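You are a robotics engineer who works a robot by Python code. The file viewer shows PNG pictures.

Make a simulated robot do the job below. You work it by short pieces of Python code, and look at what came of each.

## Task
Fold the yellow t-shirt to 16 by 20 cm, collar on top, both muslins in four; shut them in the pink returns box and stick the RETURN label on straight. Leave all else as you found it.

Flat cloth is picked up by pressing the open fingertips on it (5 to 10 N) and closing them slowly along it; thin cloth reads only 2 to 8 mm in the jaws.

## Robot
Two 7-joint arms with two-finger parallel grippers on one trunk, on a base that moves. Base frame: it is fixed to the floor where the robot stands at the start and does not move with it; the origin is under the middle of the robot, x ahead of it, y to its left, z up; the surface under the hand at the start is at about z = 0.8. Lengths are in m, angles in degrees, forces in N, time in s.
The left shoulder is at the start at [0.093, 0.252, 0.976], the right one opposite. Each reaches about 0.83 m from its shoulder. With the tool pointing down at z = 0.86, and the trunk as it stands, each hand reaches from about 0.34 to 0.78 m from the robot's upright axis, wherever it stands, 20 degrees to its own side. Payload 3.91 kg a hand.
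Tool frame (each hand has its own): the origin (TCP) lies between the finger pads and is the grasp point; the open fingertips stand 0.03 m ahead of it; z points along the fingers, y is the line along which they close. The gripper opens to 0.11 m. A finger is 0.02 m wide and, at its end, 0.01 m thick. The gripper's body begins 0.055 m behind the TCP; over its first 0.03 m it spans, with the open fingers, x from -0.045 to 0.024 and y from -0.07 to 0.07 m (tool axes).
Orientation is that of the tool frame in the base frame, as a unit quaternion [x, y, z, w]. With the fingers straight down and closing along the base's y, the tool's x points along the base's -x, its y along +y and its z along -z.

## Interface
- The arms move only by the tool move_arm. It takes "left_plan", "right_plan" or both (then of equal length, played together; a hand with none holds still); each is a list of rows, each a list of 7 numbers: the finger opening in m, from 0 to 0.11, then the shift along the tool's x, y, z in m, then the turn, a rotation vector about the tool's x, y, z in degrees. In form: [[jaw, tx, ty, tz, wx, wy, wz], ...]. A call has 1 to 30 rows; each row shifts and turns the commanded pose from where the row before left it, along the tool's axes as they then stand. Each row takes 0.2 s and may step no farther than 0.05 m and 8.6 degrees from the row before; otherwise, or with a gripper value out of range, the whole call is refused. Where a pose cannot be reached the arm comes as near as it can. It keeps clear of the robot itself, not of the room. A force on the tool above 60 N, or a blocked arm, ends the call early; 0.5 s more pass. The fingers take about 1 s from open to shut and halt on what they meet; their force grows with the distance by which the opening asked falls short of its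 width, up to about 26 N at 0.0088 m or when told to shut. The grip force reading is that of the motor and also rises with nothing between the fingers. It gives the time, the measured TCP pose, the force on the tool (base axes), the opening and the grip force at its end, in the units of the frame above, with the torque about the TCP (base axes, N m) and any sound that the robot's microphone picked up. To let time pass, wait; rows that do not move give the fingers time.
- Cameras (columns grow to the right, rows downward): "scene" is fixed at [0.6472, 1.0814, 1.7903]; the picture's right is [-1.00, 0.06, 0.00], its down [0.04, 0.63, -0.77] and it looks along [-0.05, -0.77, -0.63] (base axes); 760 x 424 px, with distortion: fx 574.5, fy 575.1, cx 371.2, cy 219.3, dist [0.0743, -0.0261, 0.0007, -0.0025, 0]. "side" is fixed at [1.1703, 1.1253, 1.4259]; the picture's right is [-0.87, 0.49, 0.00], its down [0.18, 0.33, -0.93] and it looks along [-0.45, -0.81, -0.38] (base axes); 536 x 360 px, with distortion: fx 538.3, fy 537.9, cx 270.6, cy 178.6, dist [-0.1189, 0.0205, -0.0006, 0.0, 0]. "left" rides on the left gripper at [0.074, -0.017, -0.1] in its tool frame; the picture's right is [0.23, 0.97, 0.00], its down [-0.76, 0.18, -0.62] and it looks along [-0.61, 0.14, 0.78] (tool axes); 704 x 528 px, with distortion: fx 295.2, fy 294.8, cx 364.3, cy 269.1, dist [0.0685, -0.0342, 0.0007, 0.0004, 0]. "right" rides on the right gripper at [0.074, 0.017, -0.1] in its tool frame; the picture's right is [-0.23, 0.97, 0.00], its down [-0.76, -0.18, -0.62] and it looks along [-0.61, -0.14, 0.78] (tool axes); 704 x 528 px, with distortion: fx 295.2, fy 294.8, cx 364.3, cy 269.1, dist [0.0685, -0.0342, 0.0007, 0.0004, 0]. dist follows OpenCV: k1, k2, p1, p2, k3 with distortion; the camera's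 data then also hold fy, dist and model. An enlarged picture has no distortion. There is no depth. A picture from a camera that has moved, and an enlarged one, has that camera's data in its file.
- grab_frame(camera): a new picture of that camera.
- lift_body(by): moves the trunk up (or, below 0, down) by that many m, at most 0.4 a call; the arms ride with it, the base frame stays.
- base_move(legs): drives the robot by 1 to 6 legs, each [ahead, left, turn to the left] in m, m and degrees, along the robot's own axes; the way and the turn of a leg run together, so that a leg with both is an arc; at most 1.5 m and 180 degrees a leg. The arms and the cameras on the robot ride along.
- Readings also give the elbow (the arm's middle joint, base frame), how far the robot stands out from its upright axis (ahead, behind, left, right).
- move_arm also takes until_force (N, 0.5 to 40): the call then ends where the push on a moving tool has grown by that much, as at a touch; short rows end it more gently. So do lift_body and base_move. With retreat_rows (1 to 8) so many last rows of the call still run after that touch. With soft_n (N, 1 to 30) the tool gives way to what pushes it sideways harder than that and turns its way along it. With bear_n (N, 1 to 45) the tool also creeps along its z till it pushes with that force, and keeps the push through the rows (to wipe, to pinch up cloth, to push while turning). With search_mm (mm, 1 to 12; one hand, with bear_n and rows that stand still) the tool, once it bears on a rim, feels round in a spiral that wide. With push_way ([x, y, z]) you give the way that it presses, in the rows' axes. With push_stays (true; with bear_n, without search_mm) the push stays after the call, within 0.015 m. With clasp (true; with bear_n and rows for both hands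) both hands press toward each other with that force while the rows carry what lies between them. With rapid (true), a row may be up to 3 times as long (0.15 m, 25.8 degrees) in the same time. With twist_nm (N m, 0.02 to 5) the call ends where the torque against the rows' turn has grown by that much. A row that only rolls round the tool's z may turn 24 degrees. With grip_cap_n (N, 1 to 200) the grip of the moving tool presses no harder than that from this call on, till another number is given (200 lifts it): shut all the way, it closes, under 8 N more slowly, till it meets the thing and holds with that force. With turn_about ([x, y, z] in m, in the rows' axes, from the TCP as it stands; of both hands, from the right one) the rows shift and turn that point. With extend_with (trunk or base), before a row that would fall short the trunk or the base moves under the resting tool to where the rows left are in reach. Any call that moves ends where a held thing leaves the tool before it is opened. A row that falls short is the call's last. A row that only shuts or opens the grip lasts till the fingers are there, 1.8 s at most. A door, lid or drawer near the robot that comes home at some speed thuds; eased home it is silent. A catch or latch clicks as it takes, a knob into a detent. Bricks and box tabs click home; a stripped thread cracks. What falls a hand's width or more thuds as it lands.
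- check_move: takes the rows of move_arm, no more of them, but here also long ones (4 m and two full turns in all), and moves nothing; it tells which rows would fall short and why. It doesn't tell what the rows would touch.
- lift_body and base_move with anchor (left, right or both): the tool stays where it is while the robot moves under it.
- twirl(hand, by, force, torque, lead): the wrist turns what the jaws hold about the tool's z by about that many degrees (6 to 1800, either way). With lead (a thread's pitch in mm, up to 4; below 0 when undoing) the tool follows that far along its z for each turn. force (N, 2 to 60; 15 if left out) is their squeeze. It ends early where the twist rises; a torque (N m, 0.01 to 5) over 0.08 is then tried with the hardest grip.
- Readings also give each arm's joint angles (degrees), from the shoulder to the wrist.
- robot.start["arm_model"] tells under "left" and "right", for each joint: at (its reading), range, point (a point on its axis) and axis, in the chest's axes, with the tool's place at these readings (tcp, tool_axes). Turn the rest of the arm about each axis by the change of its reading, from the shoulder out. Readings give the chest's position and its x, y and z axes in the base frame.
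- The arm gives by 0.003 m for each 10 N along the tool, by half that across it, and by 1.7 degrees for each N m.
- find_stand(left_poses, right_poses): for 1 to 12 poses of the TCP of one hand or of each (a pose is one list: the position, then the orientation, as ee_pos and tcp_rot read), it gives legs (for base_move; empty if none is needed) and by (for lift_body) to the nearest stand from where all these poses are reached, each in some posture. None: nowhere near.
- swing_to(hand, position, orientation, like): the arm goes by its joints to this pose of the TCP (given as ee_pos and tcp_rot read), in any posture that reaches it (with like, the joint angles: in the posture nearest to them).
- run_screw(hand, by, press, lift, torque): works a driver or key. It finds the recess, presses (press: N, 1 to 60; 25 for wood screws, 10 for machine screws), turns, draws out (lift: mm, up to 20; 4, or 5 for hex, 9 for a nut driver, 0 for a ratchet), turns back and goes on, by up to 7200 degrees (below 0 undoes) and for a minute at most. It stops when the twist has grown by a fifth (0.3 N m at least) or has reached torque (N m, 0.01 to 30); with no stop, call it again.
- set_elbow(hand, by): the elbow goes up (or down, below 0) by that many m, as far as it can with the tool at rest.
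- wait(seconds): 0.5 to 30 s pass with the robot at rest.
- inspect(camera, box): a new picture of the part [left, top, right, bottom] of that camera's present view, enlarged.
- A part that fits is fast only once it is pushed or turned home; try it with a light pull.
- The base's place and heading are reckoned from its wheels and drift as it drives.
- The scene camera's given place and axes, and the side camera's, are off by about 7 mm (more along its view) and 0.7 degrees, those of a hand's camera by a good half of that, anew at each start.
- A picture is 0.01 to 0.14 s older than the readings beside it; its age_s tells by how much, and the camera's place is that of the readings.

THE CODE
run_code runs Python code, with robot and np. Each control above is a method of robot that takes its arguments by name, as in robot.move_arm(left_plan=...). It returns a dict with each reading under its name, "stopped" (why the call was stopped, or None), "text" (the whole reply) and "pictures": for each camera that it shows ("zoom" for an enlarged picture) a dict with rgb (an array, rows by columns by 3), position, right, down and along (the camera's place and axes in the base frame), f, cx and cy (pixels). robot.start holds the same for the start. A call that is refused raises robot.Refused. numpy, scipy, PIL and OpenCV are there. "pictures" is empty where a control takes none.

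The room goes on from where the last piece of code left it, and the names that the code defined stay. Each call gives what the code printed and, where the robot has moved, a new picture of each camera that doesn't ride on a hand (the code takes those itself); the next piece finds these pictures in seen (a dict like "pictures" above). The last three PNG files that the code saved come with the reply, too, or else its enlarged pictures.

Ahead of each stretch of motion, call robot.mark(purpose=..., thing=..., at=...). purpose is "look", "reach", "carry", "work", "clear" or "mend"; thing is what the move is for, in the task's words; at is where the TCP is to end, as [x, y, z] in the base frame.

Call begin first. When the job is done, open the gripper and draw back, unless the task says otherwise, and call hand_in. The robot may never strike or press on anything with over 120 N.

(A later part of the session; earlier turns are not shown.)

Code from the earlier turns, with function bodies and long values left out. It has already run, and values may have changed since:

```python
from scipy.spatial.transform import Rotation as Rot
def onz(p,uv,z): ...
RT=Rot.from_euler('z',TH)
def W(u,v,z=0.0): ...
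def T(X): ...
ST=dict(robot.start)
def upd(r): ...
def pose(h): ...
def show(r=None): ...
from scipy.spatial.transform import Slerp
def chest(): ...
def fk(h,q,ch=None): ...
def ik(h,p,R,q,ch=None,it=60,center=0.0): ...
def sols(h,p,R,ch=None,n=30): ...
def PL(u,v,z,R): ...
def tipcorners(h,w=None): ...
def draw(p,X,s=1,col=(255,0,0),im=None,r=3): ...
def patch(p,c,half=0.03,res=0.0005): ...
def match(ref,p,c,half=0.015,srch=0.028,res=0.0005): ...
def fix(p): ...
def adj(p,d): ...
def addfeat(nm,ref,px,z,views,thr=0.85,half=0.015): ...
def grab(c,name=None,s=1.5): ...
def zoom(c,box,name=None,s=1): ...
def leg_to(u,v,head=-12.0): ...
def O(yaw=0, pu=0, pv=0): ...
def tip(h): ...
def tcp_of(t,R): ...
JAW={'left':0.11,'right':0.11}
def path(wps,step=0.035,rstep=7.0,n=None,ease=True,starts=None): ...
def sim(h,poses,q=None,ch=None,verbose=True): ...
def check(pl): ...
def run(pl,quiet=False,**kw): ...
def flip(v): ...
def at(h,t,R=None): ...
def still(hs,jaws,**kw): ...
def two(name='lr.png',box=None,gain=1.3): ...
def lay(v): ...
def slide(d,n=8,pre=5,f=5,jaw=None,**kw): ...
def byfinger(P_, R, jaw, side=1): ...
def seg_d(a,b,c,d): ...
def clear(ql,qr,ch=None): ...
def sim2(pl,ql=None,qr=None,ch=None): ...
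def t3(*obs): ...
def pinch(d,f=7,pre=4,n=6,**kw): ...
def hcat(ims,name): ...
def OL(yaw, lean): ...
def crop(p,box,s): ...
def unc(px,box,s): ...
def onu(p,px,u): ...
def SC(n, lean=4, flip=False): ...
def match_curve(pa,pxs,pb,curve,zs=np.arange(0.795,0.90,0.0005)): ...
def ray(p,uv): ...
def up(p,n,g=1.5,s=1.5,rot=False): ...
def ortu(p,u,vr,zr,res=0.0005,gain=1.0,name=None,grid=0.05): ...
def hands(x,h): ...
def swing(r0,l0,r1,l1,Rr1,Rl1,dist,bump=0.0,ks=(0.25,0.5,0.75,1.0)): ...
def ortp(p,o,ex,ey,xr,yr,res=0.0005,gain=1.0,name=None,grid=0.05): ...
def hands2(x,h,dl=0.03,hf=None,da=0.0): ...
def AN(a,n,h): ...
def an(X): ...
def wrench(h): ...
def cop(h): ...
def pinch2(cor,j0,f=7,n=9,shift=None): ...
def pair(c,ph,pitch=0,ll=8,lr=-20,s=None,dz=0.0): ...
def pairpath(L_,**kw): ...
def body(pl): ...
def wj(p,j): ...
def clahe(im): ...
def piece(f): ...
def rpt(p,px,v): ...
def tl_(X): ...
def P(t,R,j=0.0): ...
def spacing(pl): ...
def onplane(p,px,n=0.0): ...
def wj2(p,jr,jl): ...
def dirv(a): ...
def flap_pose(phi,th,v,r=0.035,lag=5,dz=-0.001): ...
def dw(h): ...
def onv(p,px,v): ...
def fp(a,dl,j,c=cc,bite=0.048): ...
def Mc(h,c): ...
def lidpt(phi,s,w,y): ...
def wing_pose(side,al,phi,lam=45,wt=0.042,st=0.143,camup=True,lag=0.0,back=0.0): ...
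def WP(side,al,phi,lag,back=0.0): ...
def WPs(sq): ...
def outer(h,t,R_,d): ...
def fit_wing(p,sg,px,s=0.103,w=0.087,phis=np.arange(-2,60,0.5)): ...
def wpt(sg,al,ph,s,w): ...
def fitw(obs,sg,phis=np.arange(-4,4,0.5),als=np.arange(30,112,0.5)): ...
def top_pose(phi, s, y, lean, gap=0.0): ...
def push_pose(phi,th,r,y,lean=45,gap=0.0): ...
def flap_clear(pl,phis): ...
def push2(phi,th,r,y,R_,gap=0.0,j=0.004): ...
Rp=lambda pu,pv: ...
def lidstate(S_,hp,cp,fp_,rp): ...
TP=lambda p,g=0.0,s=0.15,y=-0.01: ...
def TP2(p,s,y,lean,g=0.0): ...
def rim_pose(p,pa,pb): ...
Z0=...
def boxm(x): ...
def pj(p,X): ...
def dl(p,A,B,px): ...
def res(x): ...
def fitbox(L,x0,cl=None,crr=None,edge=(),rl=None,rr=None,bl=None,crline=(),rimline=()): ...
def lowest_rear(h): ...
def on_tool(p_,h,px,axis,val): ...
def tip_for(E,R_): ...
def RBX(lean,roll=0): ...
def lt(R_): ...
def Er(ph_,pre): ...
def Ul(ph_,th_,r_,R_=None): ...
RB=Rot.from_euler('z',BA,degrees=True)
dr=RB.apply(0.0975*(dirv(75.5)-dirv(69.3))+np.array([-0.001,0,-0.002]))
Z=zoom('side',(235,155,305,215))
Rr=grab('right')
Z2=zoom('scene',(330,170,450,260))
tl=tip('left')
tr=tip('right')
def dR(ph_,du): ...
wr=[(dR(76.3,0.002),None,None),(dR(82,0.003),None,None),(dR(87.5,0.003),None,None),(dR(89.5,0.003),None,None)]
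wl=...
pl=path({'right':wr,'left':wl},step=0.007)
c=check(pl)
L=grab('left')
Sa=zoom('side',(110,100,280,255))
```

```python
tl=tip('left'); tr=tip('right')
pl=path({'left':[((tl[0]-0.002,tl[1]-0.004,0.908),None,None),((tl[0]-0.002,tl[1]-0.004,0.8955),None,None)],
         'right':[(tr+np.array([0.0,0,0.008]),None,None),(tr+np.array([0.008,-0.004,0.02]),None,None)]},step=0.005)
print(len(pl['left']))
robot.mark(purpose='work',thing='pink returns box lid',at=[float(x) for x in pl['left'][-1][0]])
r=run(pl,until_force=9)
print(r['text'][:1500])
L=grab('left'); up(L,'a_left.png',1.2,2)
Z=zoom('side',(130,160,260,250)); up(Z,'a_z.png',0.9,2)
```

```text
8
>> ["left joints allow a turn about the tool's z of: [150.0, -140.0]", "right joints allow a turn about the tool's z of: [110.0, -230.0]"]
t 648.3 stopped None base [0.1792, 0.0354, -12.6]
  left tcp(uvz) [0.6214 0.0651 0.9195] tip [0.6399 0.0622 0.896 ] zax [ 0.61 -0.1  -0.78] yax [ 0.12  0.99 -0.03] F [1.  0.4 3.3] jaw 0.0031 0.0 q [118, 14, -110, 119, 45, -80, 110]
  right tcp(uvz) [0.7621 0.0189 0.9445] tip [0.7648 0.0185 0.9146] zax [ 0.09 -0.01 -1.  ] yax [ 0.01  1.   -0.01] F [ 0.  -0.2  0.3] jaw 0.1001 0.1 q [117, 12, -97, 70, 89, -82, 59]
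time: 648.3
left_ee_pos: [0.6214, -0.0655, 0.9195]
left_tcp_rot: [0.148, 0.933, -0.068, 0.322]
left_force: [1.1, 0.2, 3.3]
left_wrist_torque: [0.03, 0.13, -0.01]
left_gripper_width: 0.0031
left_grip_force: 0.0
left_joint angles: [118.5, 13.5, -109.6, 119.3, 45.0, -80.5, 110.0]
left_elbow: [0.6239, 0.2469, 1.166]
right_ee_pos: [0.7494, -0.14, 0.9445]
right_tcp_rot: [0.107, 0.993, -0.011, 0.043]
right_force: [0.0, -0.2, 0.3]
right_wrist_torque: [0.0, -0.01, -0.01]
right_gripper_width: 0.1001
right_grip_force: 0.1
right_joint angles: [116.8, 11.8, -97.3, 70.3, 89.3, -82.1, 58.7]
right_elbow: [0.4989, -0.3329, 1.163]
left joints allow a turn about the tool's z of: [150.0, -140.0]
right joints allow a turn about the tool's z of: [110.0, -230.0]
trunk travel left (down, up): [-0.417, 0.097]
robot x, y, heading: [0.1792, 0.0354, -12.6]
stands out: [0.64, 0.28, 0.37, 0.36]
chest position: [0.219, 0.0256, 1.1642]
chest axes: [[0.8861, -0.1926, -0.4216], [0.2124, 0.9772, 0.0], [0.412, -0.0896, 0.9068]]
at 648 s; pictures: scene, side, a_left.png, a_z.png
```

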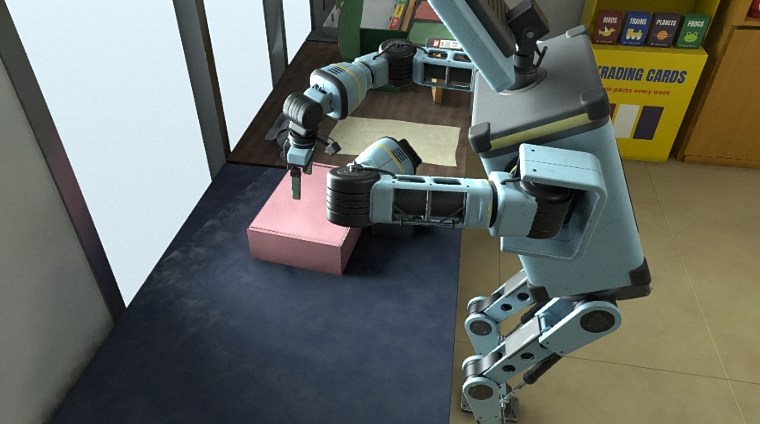

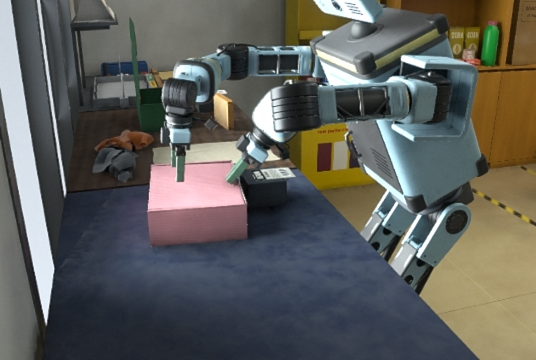

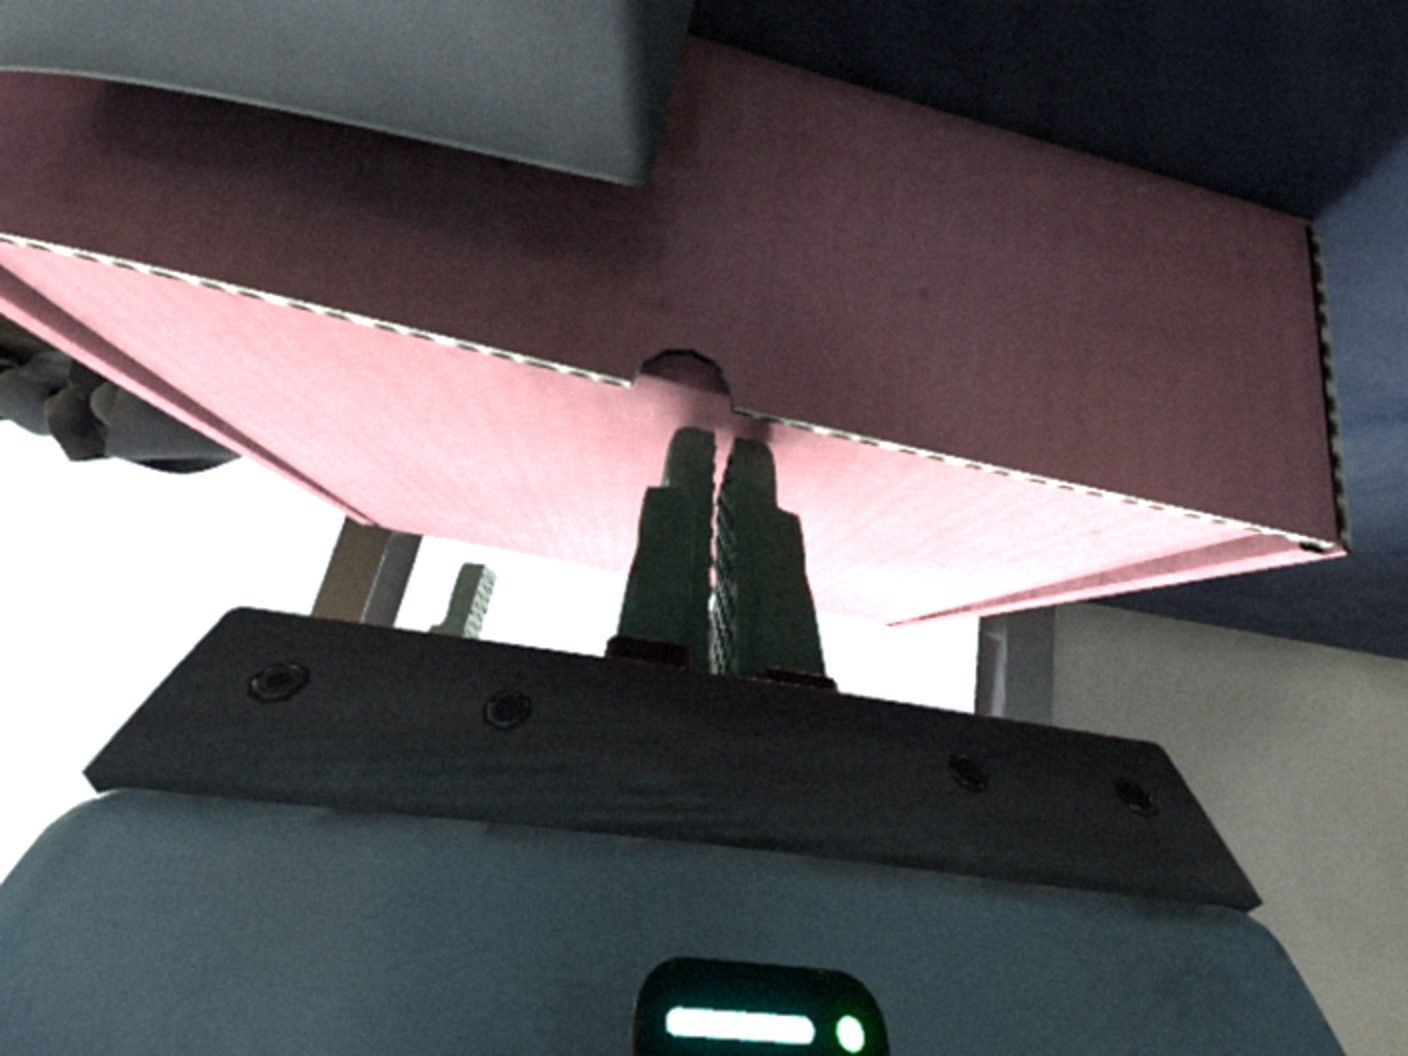

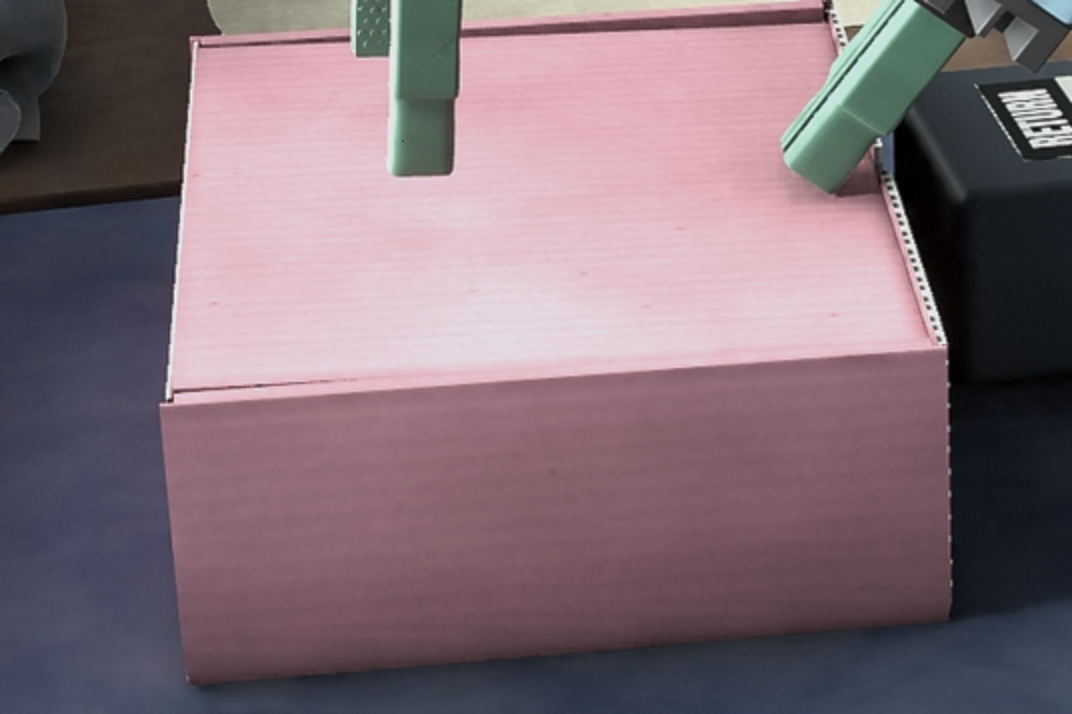

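```python
Z=zoom('side',(235,155,305,215))
for px in((300,187),(373,302),(840,258),(751,146),(712,272),(757,285)): print(px,T(onz(Z,np.array(px)/2,0.873)).round(4))
def ch_at(u,v,head):
    cp,cR=chest(); x,y,hd=ST['robot x, y, heading']; Rz=Rot.from_euler('z',head-hd,degrees=True).as_matrix(); g=W(u,v)
    return Rz@(cp-np.array([x,y,0]))+np.array([g[0],g[1],0]),Rz@cR
def RG(yaw,pitch,cam=1):
    z=np.array([np.cos(np.radians(pitch)),0,-np.sin(np.radians(pitch))]); x=np.array([0,cam,0.0]); y=np.cross(z,x)
    return RT*Rot.from_euler('z',yaw,degrees=True)*Rot.from_matrix(np.c_[x,y,z])
print(T([*ST['robot x, y, heading'][:2],0]))
for (bu,bv,hd) in((0.08,0.075,-12.2),(0.04,0.075,-12.2),(0.0,0.075,-12.2),(0.05,0.1,-2),(0.02,0.075,-2),(0.05,0.13,-12.2)):
    ch=ch_at(bu,bv,hd)
    for cam in(1,-1):
        for pit in(30,):
            st=((0.55-0.171+bu,0.06,0.98),pose('left')[1],0.004)
            pl=path({'left':[((0.415,-0.013,0.895),RG(0,pit,cam),0.03),((0.452,-0.013,0.872),None,None),((0.50,-0.013,0.96),None,None),((0.685,0.045,0.91),RG(-5.5,pit,cam),None)]},starts={'left':st})
            print((bu,bv,hd),cam,pit,end=' '); Q=sim('left',pl['left'],ch=ch)
```

```text
(300, 187) [ 0.5441 -0.0524  0.873 ]
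(373, 302) [0.5472 0.024  0.873 ]
(840, 258) [0.4345 0.0297 0.873 ]
(751, 146) [ 0.4305 -0.0471  0.873 ]
(712, 272) [0.4662 0.0293 0.873 ]
(757, 285) [0.4587 0.0401 0.873 ]
[0.16792398 0.0718842  0.        ]
(0.08, 0.075, -12.2) 1 30 left maxerr 0.0099 at 12 min margin 0 at 10 qmin [ 106.  -23. -121.   99.   17. -115.    9.] qmax [135.  11. -99. 133.  65. -79. 119.] elbow zmin 1.10
(0.08, 0.075, -12.2) -1 30 left maxerr 0.0818 at 10 min margin 0 at 6 qmin [  15.  -22. -101.   99.  -65. -115.  123.] qmax [126.   8. -41. 135.  58. -75. 172.] elbow zmin 0.84
(0.04, 0.075, -12.2) 1 30 left maxerr 0.0000 at 19 min margin 2 at 13 qmin [ 103.  -21. -121.   90.   16. -108.    2.] qmax [134.  10. -99. 133.  62. -73. 118.] elbow zmin 1.08
(0.04, 0.075, -12.2) -1 30 left maxerr 0.0418 at 9 min margin 0 at 7 qmin [  22.  -21.  -99.   90.  -58. -115.  123.] qmax [126.   8. -40. 134.  58. -71. 162.] elbow zmin 0.84
(0.0, 0.075, -12.2) 1 30 left maxerr 0.0000 at 22 min margin 6 at 11 qmin [ 100.  -17. -119.   80.   16. -104.   -4.] qmax [133.   8. -94. 133.  62. -67. 118.] elbow zmin 1.07
(0.0, 0.075, -12.2) -1 30 left maxerr 0.0259 at 9 min margin 0 at 7 qmin [  29.  -20.  -99.   81.  -52. -115.  123.] qmax [126.   8. -40. 134.  58. -67. 155.] elbow zmin 0.84
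(0.05, 0.1, -2) 1 30 left maxerr 0.0239 at 10 min margin 0 at 7 qmin [  94.  -23. -112.   76.   11. -112.   -9.] qmax [130.  -5. -90. 122.  60. -69. 110.] elbow zmin 1.04
(0.05, 0.1, -2) -1 30 left maxerr 0.0194 at 17 min margin 0 at 8 qmin [  23.  -23.  -96.   76.  -56. -115.  115.] qmax [124.  -4. -53. 123.  57. -68. 148.] elbow zmin 0.85
(0.02, 0.075, -2) 1 30 left maxerr 0.0000 at 22 min margin 1 at 11 qmin [  96.  -22. -115.   73.   13. -105.  -12.] qmax [130.  -0. -90. 126.  59. -64. 110.] elbow zmin 1.05
(0.02, 0.075, -2) -1 30 left maxerr 0.0024 at 17 min margin 0 at 17 qmin [  28.  -23.  -97.   73.  -50. -113.  115.] qmax [124.   1. -51. 127.  56. -64. 146.] elbow zmin 0.85
(0.05, 0.13, -12.2) 1 30 left maxerr 0.0173 at 11 min margin 0 at 8 qmin [ 101.  -23. -115.   83.   16. -113.    2.] qmax [132.   1. -97. 123.  64. -75. 118.] elbow zmin 1.07
(0.05, 0.13, -12.2) -1 30 left maxerr 0.0379 at 9 min margin 0 at 7 qmin [  24.  -23.  -98.   83.  -61. -115.  123.] qmax [125.  -1. -46. 124.  59. -73. 161.] elbow zmin 0.85
at 648 s; pictures: 1089_zoom.png
```

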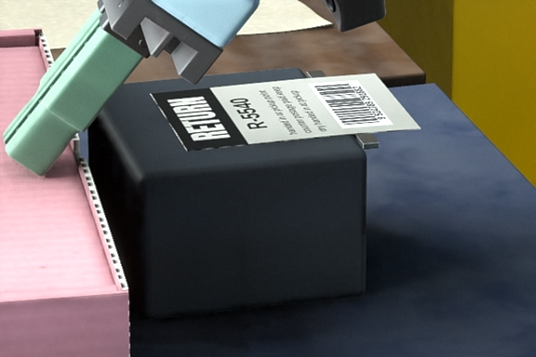

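```python
for (bu,bv,hd,pit) in((0.04,0.03,-12.2,27),(0.02,0.03,-12.2,27),(0.04,0.0,-12.2,27),(0.0,0.04,-12.2,27),(0.03,0.06,-20,27)):
    ch=ch_at(bu,bv,hd)
    st=((0.64-0.168+bu,0.062-0.072+bv,0.96),pose('left')[1],0.004)
    pl=path({'left':[((0.41,-0.007,0.876),RG(-2.7,pit),0.036),((0.452,-0.009,0.872),None,None),((0.48,-0.01,0.95),None,None)]},starts={'left':st})
    print((bu,bv,hd),pit,end=' '); Q=sim('left',pl['left'],ch=ch); k=len(Q)-5; print('   at grasp',Q[k].round(),'elbow',T(fk('left',Q[k],ch)[2][3]).round(3))
qg=Q[-1]
for (bu,bv,hd) in((0.168,0.072,-12.2),(0.14,0.03,-12.2),(0.12,0.03,-12.2)):
    ch=ch_at(bu,bv,hd); R_=RG(-5.5,33)
    q,e,mg,pts=ik('left',tcp_of(np.array([0.688,0.045,0.905]),R_),R_,qg,ch,center=0.15); print((bu,bv),'left',round(e,4),round(mg),q.round())
    for R2 in(O(-5.5,-8,12),O(-5.5,0,25),O(40,0,20)):
        q2,e,mg,pts=ik('right',tcp_of(np.array([0.768,0.037,0.892]),R2),R2,ST['right_joint angles'],ch,center=0.15); print('    right',round(e,4),round(mg),q2.round(),'clear %.3f'%clear(q,q2,ch))
```

```text
(0.04, 0.03, -12.2) 27 left maxerr 0.0000 at 2 min margin 4 at 13 qmin [ 114.  -16. -127.  120.   25. -111.   38.] qmax [ 125.   14. -102.  128.   53.  -86.  104.] elbow zmin 1.13
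   at grasp [ 116.  -14. -127.  123.   31. -111.   55.] elbow [0.416 0.177 1.142]
(0.02, 0.03, -12.2) 27 left maxerr 0.0000 at 14 min margin 6 at 13 qmin [ 112.  -13. -126.  118.   21. -109.   32.] qmax [ 124.   14. -102.  126.   53.  -86.  104.] elbow zmin 1.12
   at grasp [ 115.  -11. -126.  122.   27. -109.   50.] elbow [0.401 0.196 1.136]
(0.04, 0.0, -12.2) 27 left maxerr 0.0000 at 12 min margin 4 at 13 qmin [ 116.  -14. -130.  122.   23. -111.   39.] qmax [ 125.   14. -102.  131.   52.  -86.  104.] elbow zmin 1.14
   at grasp [ 118.  -12. -130.  128.   30. -111.   58.] elbow [0.421 0.163 1.151]
(0.0, 0.04, -12.2) 27 left maxerr 0.0000 at 6 min margin 8 at 13 qmin [ 109.  -10. -124.  114.   19. -107.   25.] qmax [ 122.   14. -102.  123.   53.  -86.  104.] elbow zmin 1.11
   at grasp [ 112.   -8. -124.  118.   24. -107.   44.] elbow [0.383 0.22  1.124]
(0.03, 0.06, -20) 27 left maxerr 0.0000 at 4 min margin 5 at 13 qmin [ 118.  -16. -128.  119.   32. -110.   46.] qmax [ 127.   21. -103.  130.   53.  -90.  110.] elbow zmin 1.15
   at grasp [ 119.  -15. -128.  122.   38. -110.   61.] elbow [0.421 0.152 1.159]
(0.168, 0.072) left 0.0 23 [ 104.   12. -103.  113.   17.  -92.   13.]
    right 0.0 28 [107.   9. -84.  54.  95. -87.  49.] clear 0.040
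    right 0.0 41 [101.  20. -77.  70.  92. -74.  52.] clear 0.032
    right 0.0 38 [103.  18. -80.  69.  91. -77.   9.] clear 0.053
(0.14, 0.03) left 0.0 28 [ 101.   20. -100.  114.   15.  -87.    7.]
    right 0.0 15 [108.  -8. -79.  25.  90. -89.  37.] clear 0.040
    right 0.0 32 [102.   9. -76.  55.  91. -75.  47.] clear 0.032
    right 0.0 30 [104.   7. -79.  53.  90. -77.   3.] clear 0.053
(0.12, 0.03) left 0.0 31 [101.  20. -98. 111.  15. -84.   4.]
    right 0.015 0 [110. -18. -78.   2.  90. -89.  25.] clear 0.029
    right 0.0 28 [103.   5. -74.  45.  91. -76.  41.] clear 0.032
    right 0.0 25 [105.   2. -77.  42.  90. -78.  -3.] clear 0.053
at 648 s; pictures: none, as the robot has not moved
```

```python
RP=O(20,0,16)
pl=path({'left':[((0.638,0.058,0.925),None,None),((0.64,0.04,0.965),RBX(36,0),0.02)],
         'right':[((0.775,-0.02,0.945),None,None),((0.80,-0.09,0.97),RP,0.004)]},step=0.03); sim2(pl); c=check(pl)
robot.mark(purpose='clear',thing='pink returns box lid',at=[float(x) for x in pl['left'][-1][0]])
if 'every row' in c['text']:
    r=run(pl,quiet=True)
    robot.mark(purpose='reach',thing='RETURN label',at=[float(x) for x in tcp_of(np.array([0.452,-0.009,0.872]),RG(-2.7,27))])
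    r=upd(robot.base_move(legs=[leg_to(0.008,0.06,-12.4)])); show()
L=grab('left'); up(L,'a_left.png',1.0,2)
Z=zoom('side',(130,150,310,260)); up(Z,'a_z.png',0.9,2)
```

```text
left maxerr 0.0000 at 6 min margin 24 at 1 qmin [ 115.   11. -105.  116.   45.  -90.  102.] qmax [120.  15. -97. 120.  56. -84. 107.] elbow zmin 1.15
right maxerr 0.0000 at 5 min margin 28 at 6 qmin [113.  13. -95.  64.  88. -87.  17.] qmax [117.  27. -82.  72.  98. -84.  58.] elbow zmin 1.15
clear min 0.062 at 0 of 7
every row is in reach
>> ["left joints allow a turn about the tool's z of: [280.0, -100.0]", "right joints allow a turn about the tool's z of: [160.0, -180.0]"]
t 653.0 stopped None base [0.0183, 0.0556, -12.3]
  left tcp(uvz) [0.4611 0.0315 0.9881] tip [0.4787 0.0297 0.9639] zax [ 0.59 -0.06 -0.81] yax [ 0.1  1.  -0. ] F [0.7 0.  0.8] jaw 0.0211 0.0 q [125, 10, -101, 116, 59, -84, 105]
  right tcp(uvz) [ 0.64   -0.1086  0.9968] tip [ 0.64   -0.1005  0.9679] zax [ 0.    0.27 -0.96] yax [-0.34  0.9   0.26] F [-0.1  0.2 -0.6] jaw 0.0161 0.0 q [117, 27, -88, 64, 103, -84, 16]
at 653 s; pictures: scene, side, a_left.png, a_z.png
```

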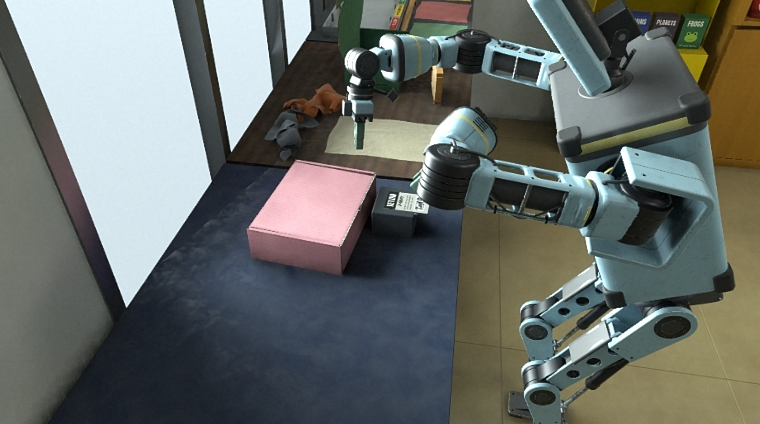

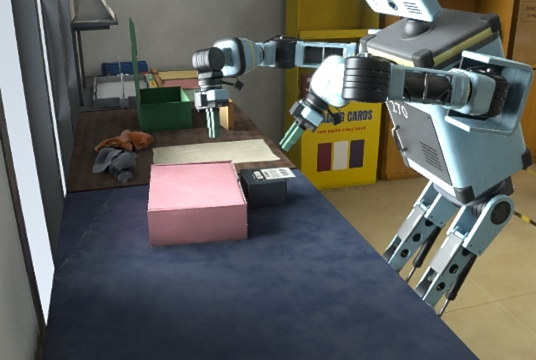

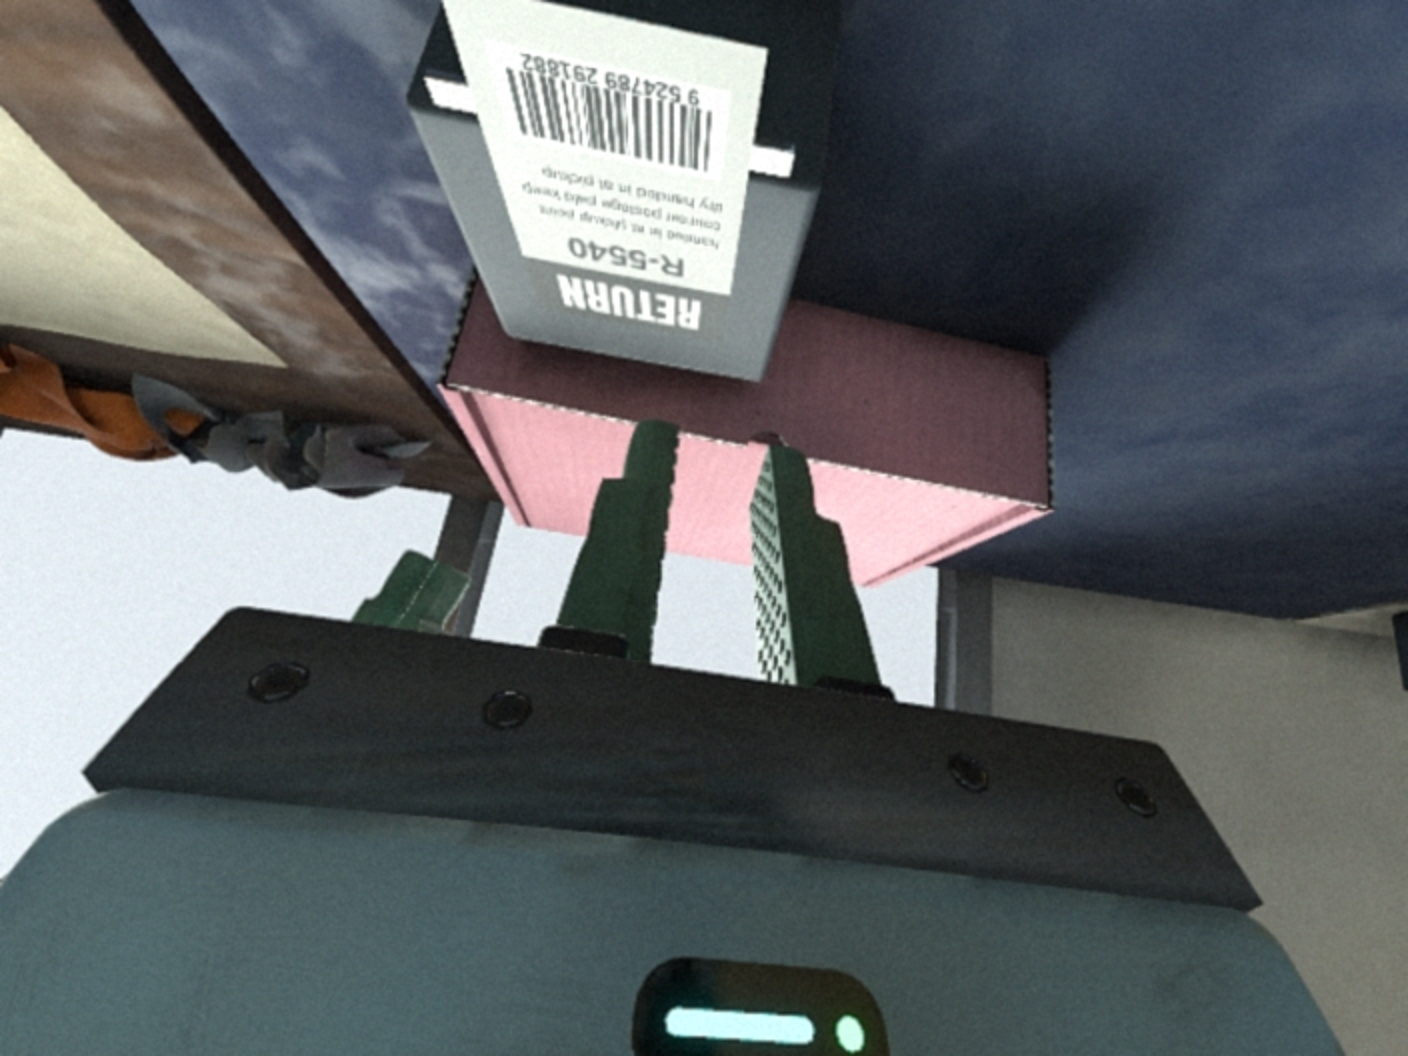

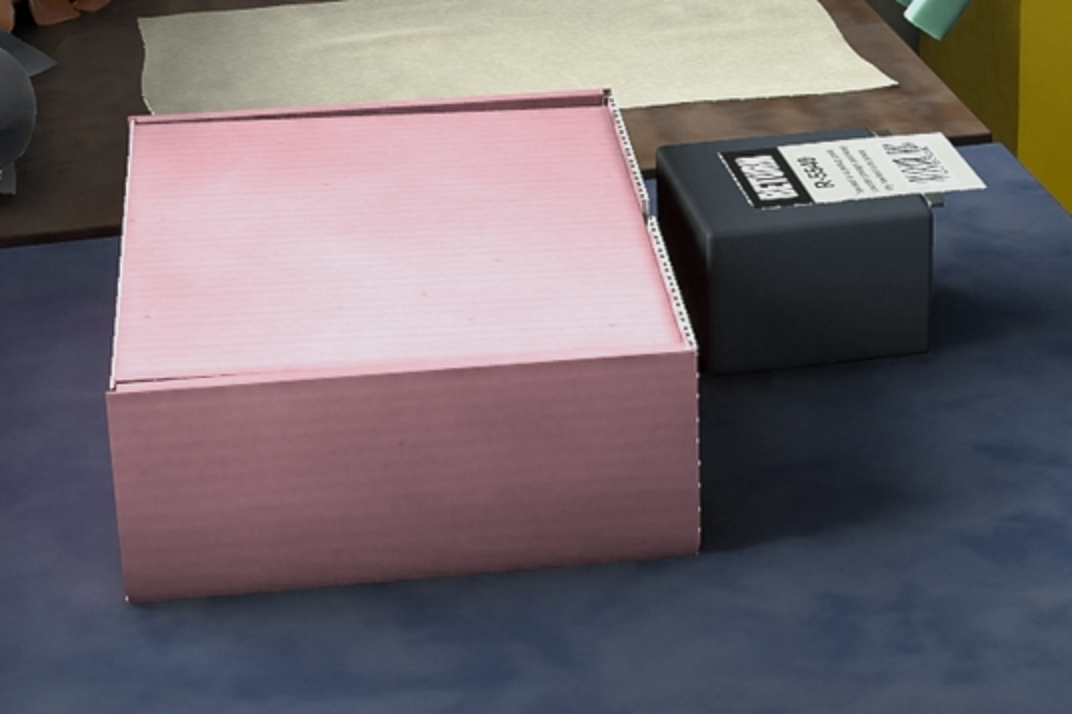

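```python
for z in(0.870,0.873,0.876):
    Q_=[T(onz(L,np.array(px)/2,z)) for px in((766,48),(730,294),(522,255),(442,0),(795,150),(426,77),(520,0))]
    print(z,[q[:2].round(4).tolist() for q in Q_],'width %.4f'%np.linalg.norm(Q_[1]-Q_[2]),'yaw L %.1f R %.1f'%tuple(np.degrees(np.arctan2(b[1]-a[1],b[0]-a[0])) for a,b in((Q_[0],Q_[1]),(Q_[3],Q_[2]))))
Z=zoom('side',(235,155,305,215))
for px in((840,258),(495,288),(419,174),(757,285)): print(T(onz(Z,np.array(px)/2,0.873)).round(4))
a=T(onz(L,np.array((1054,511))/2,0.893)); b=T(onz(L,np.array((440,385))/2,0.893)); print('box front',a.round(4),b.round(4),np.linalg.norm(a-b),np.degrees(np.arctan2(b[0]-a[0],a[1]-b[1])))
```

```text
0.87 [[0.4444, 0.0261], [0.5312, 0.0252], [0.5305, -0.0533], [0.4478, -0.0514], [0.4686, 0.038], [0.4682, -0.0631], [0.4445, -0.0322]] width 0.0785 yaw L -0.6 R -1.3
0.873 [[0.4423, 0.0262], [0.5274, 0.0253], [0.5268, -0.0517], [0.4456, -0.0498], [0.4661, 0.0378], [0.4656, -0.0613], [0.4424, -0.031]] width 0.0769 yaw L -0.6 R -1.3
0.876 [[0.4403, 0.0262], [0.5236, 0.0253], [0.523, -0.05], [0.4435, -0.0483], [0.4635, 0.0376], [0.4631, -0.0595], [0.4403, -0.0298]] width 0.0754 yaw L -0.6 R -1.3
[0.4345 0.0297 0.873 ]
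[0.5177 0.024  0.873 ]
[ 0.5141 -0.0525  0.873 ]
[0.4587 0.0401 0.873 ]
box front [0.6324 0.2156 0.893 ] [ 0.601  -0.1038  0.893 ] 0.32086198174900343 -5.620622411474067
at 653 s; pictures: 1096_zoom.png
```

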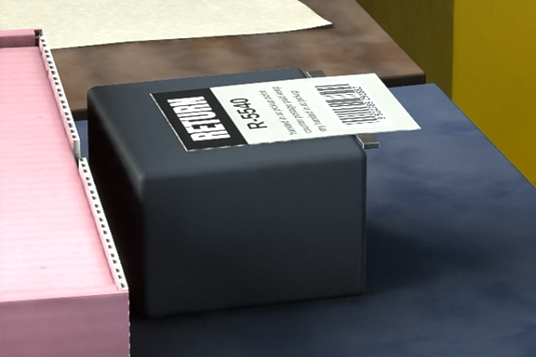

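```python
RGr=RG(-0.9,27); Rm=Slerp([0,1],Rot.concatenate([pose('left')[1],RGr]))(0.6)
pl=path({'left':[((0.43,0.005,0.935),Rm,0.03),((0.413,-0.0125,0.889),RGr,0.036),((0.424,-0.0125,0.8755),RGr,0.036)]},step=0.03,rstep=7.5); print(len(pl['left'])); sim('left',pl['left']); body(pl); c=check(pl)
robot.mark(purpose='reach',thing='RETURN label',at=[float(x) for x in pl['left'][-1][0]])
if 'every row' in c['text']: r=run(pl)
L=grab('left'); up(L,'a_left.png',1.2,2)
Z=zoom('side',(235,135,345,225)); up(Z,'a_z.png',1.2,2)
```

```text
15
left maxerr 0.0000 at 11 min margin 7 at 12 qmin [ 112.  -16. -123.  114.   28. -108.   45.] qmax [ 128.   10. -101.  118.   58.  -87.  102.] elbow zmin 1.12
[('left', 'umax 0.469 zmin 0.852')]
every row is in reach
>> ["left joints allow a turn about the tool's z of: [0.0, -210.0]"]
t 657.1 stopped None base [0.0181, 0.0557, -12.3]
  left tcp(uvz) [ 0.3969 -0.0119  0.8888] tip [ 0.4236 -0.0124  0.8752] zax [ 0.89 -0.02 -0.45] yax [ 0.45 -0.01  0.89] F [ 1.4 -0.   1.3] jaw 0.0351 0.0 q [116, -15, -124, 114, 31, -105, 49]
  right tcp(uvz) [ 0.6395 -0.1088  0.9966] tip [ 0.6395 -0.1006  0.9677] zax [ 0.    0.27 -0.96] yax [-0.35  0.9   0.26] F [-0.1 -0.1  0.3] jaw 0.0044 0.2 q [117, 27, -89, 64, 104, -83, 16]
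at 657 s; pictures: scene, side, a_left.png, a_z.png
```

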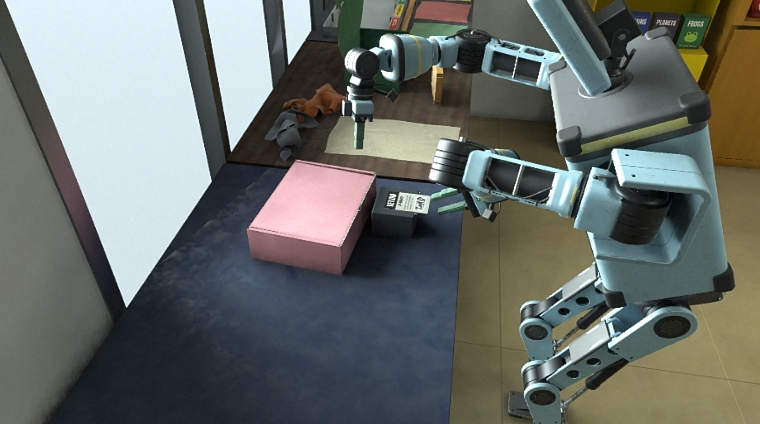

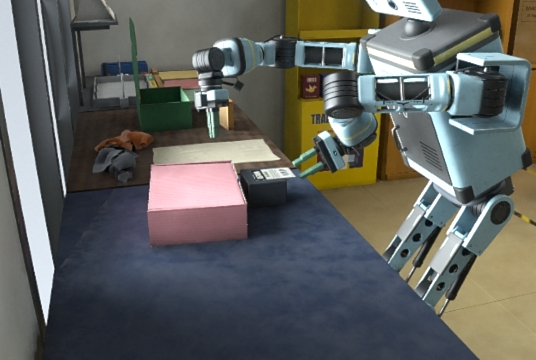

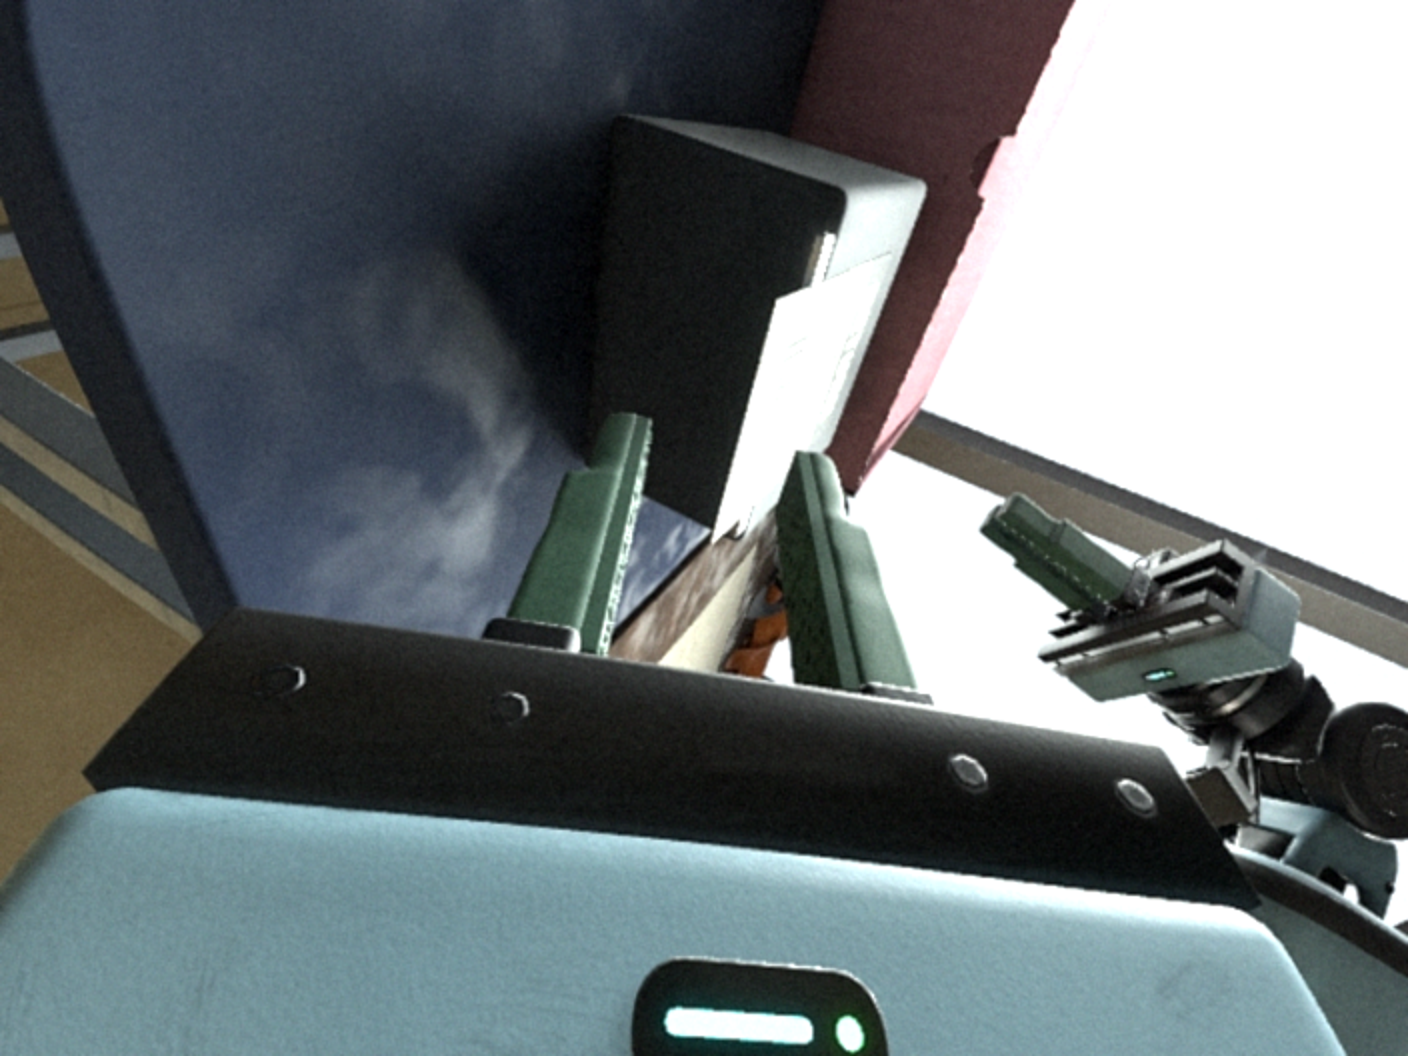

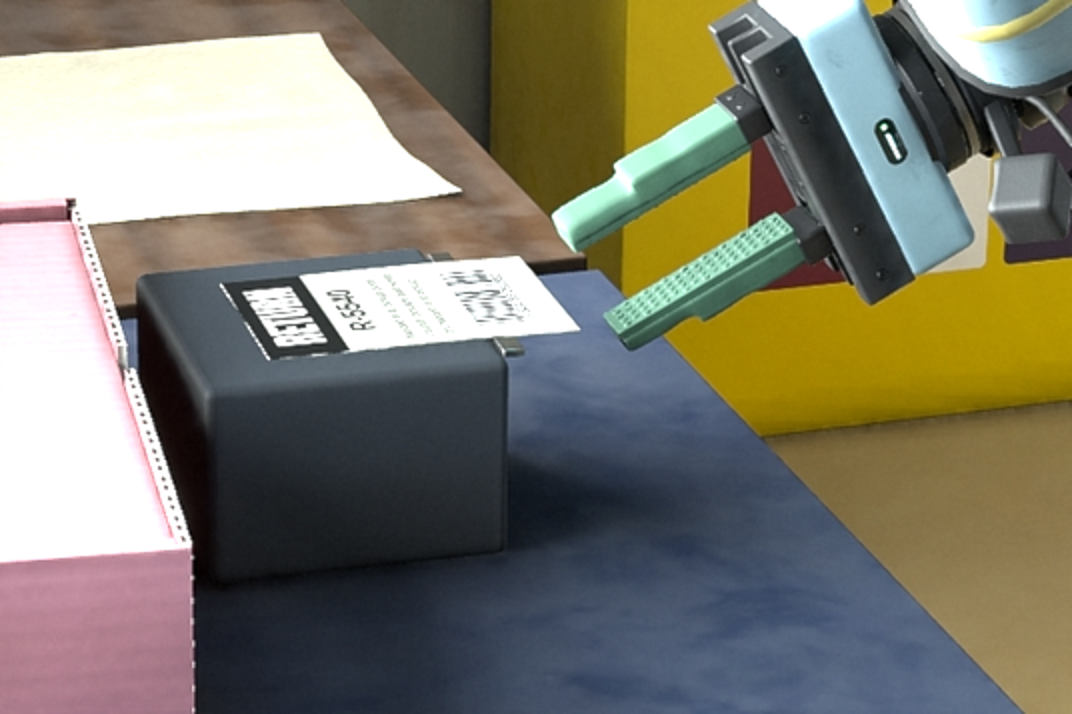

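```python
def onu(p_,px,u):
    o=T(np.array(p_['position'])); d=T(ray(p_,np.array(px)/2)[0]); return o+d*(u-o[0])/d[0]
for u in(0.438,0.4415,0.445): 
    a,b=onu(L,(776,300),u),onu(L,(711,543),u); print(u,a.round(4),b.round(4),'w %.4f'%np.linalg.norm(a-b))
for px in((823,234),(815,236),(834,236)): print(px,rpt(L,np.array(px)/2,0.038).round(4))
print('far-left corner',rpt(L,np.array((892,254))/2,0.025).round(4))
# side picture: label corner and fingertips in the same view
print('label corner',rpt(Z,np.array((580,330))/2,0.026).round(4),'lower tip',rpt(Z,np.array((620,336))/2,-0.0024).round(4),'upper tip',rpt(Z,np.array((577,253))/2,-0.0024).round(4))
p,R0=pose('left'); print([T(p+R0.apply([0.01,y,0.029])).round(4) for y in(-0.0175,0.0175)])
```

```text
0.438 [0.438  0.0267 0.8734] [ 0.438  -0.0482  0.8732] w 0.0749
0.4415 [0.4415 0.0256 0.8722] [ 0.4415 -0.0512  0.872 ] w 0.0769
0.445 [0.445  0.0246 0.871 ] [ 0.445  -0.0542  0.8707] w 0.0788
(823, 234) [0.4624 0.038  0.8725]
(815, 236) [0.4572 0.038  0.8722]
(834, 236) [0.4645 0.038  0.8747]
far-left corner [0.5397 0.025  0.8761]
label corner [0.4327 0.026  0.8716] lower tip [ 0.4069 -0.0024  0.8554] upper tip [ 0.4241 -0.0024  0.8896]
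[array([ 0.4149, -0.0023,  0.86  ]), array([ 0.4308, -0.0025,  0.8912])]
at 657 s; pictures: none, as the robot has not moved
```

```python
pl=path({'left':[((0.4585,-0.0126,0.8745),RGr,0.028)]},step=0.012); c=check(pl)
robot.mark(purpose='reach',thing='RETURN label',at=[float(x) for x in pl['left'][-1][0]])
r=run(pl,quiet=True)
Z0['left']=wrench('left')
r=upd(robot.move_arm(left_plan=[[0.0,0,0,0,0,0,0]],grip_cap_n=15)); JAW['left']=0.0; show(); dw('left')
L=grab('left'); up(L,'a_left.png',1.0,2)
Z=zoom('side',(235,135,345,225)); up(Z,'a_z.png',1.1,2)
```

```text
every row is in reach
>> ["left joints allow a turn about the tool's z of: [10.0, -210.0]"]
t 660.1 stopped None base [0.0182, 0.0556, -12.3]
  left tcp(uvz) [ 0.4324 -0.0122  0.8927] tip [ 0.4594 -0.0126  0.8798] zax [ 0.9  -0.02 -0.43] yax [ 0.43 -0.    0.9 ] F [ 2.5  1.7 12.8] jaw 0.0021 16.2 q [117, -13, -125, 110, 29, -101, 46]
  right tcp(uvz) [ 0.639  -0.1083  0.9968] tip [ 0.639  -0.1001  0.9679] zax [ 0.    0.27 -0.96] yax [-0.35  0.9   0.26] F [-0.2 -0.1  0.4] jaw 0.0044 0.1 q [117, 27, -89, 64, 104, -83, 16]
left dF [ 1.22  1.49 11.7 ] dM [-0.073 -0.476 -0.1  ]
at 660 s; pictures: scene, side, a_left.png, a_z.png
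```

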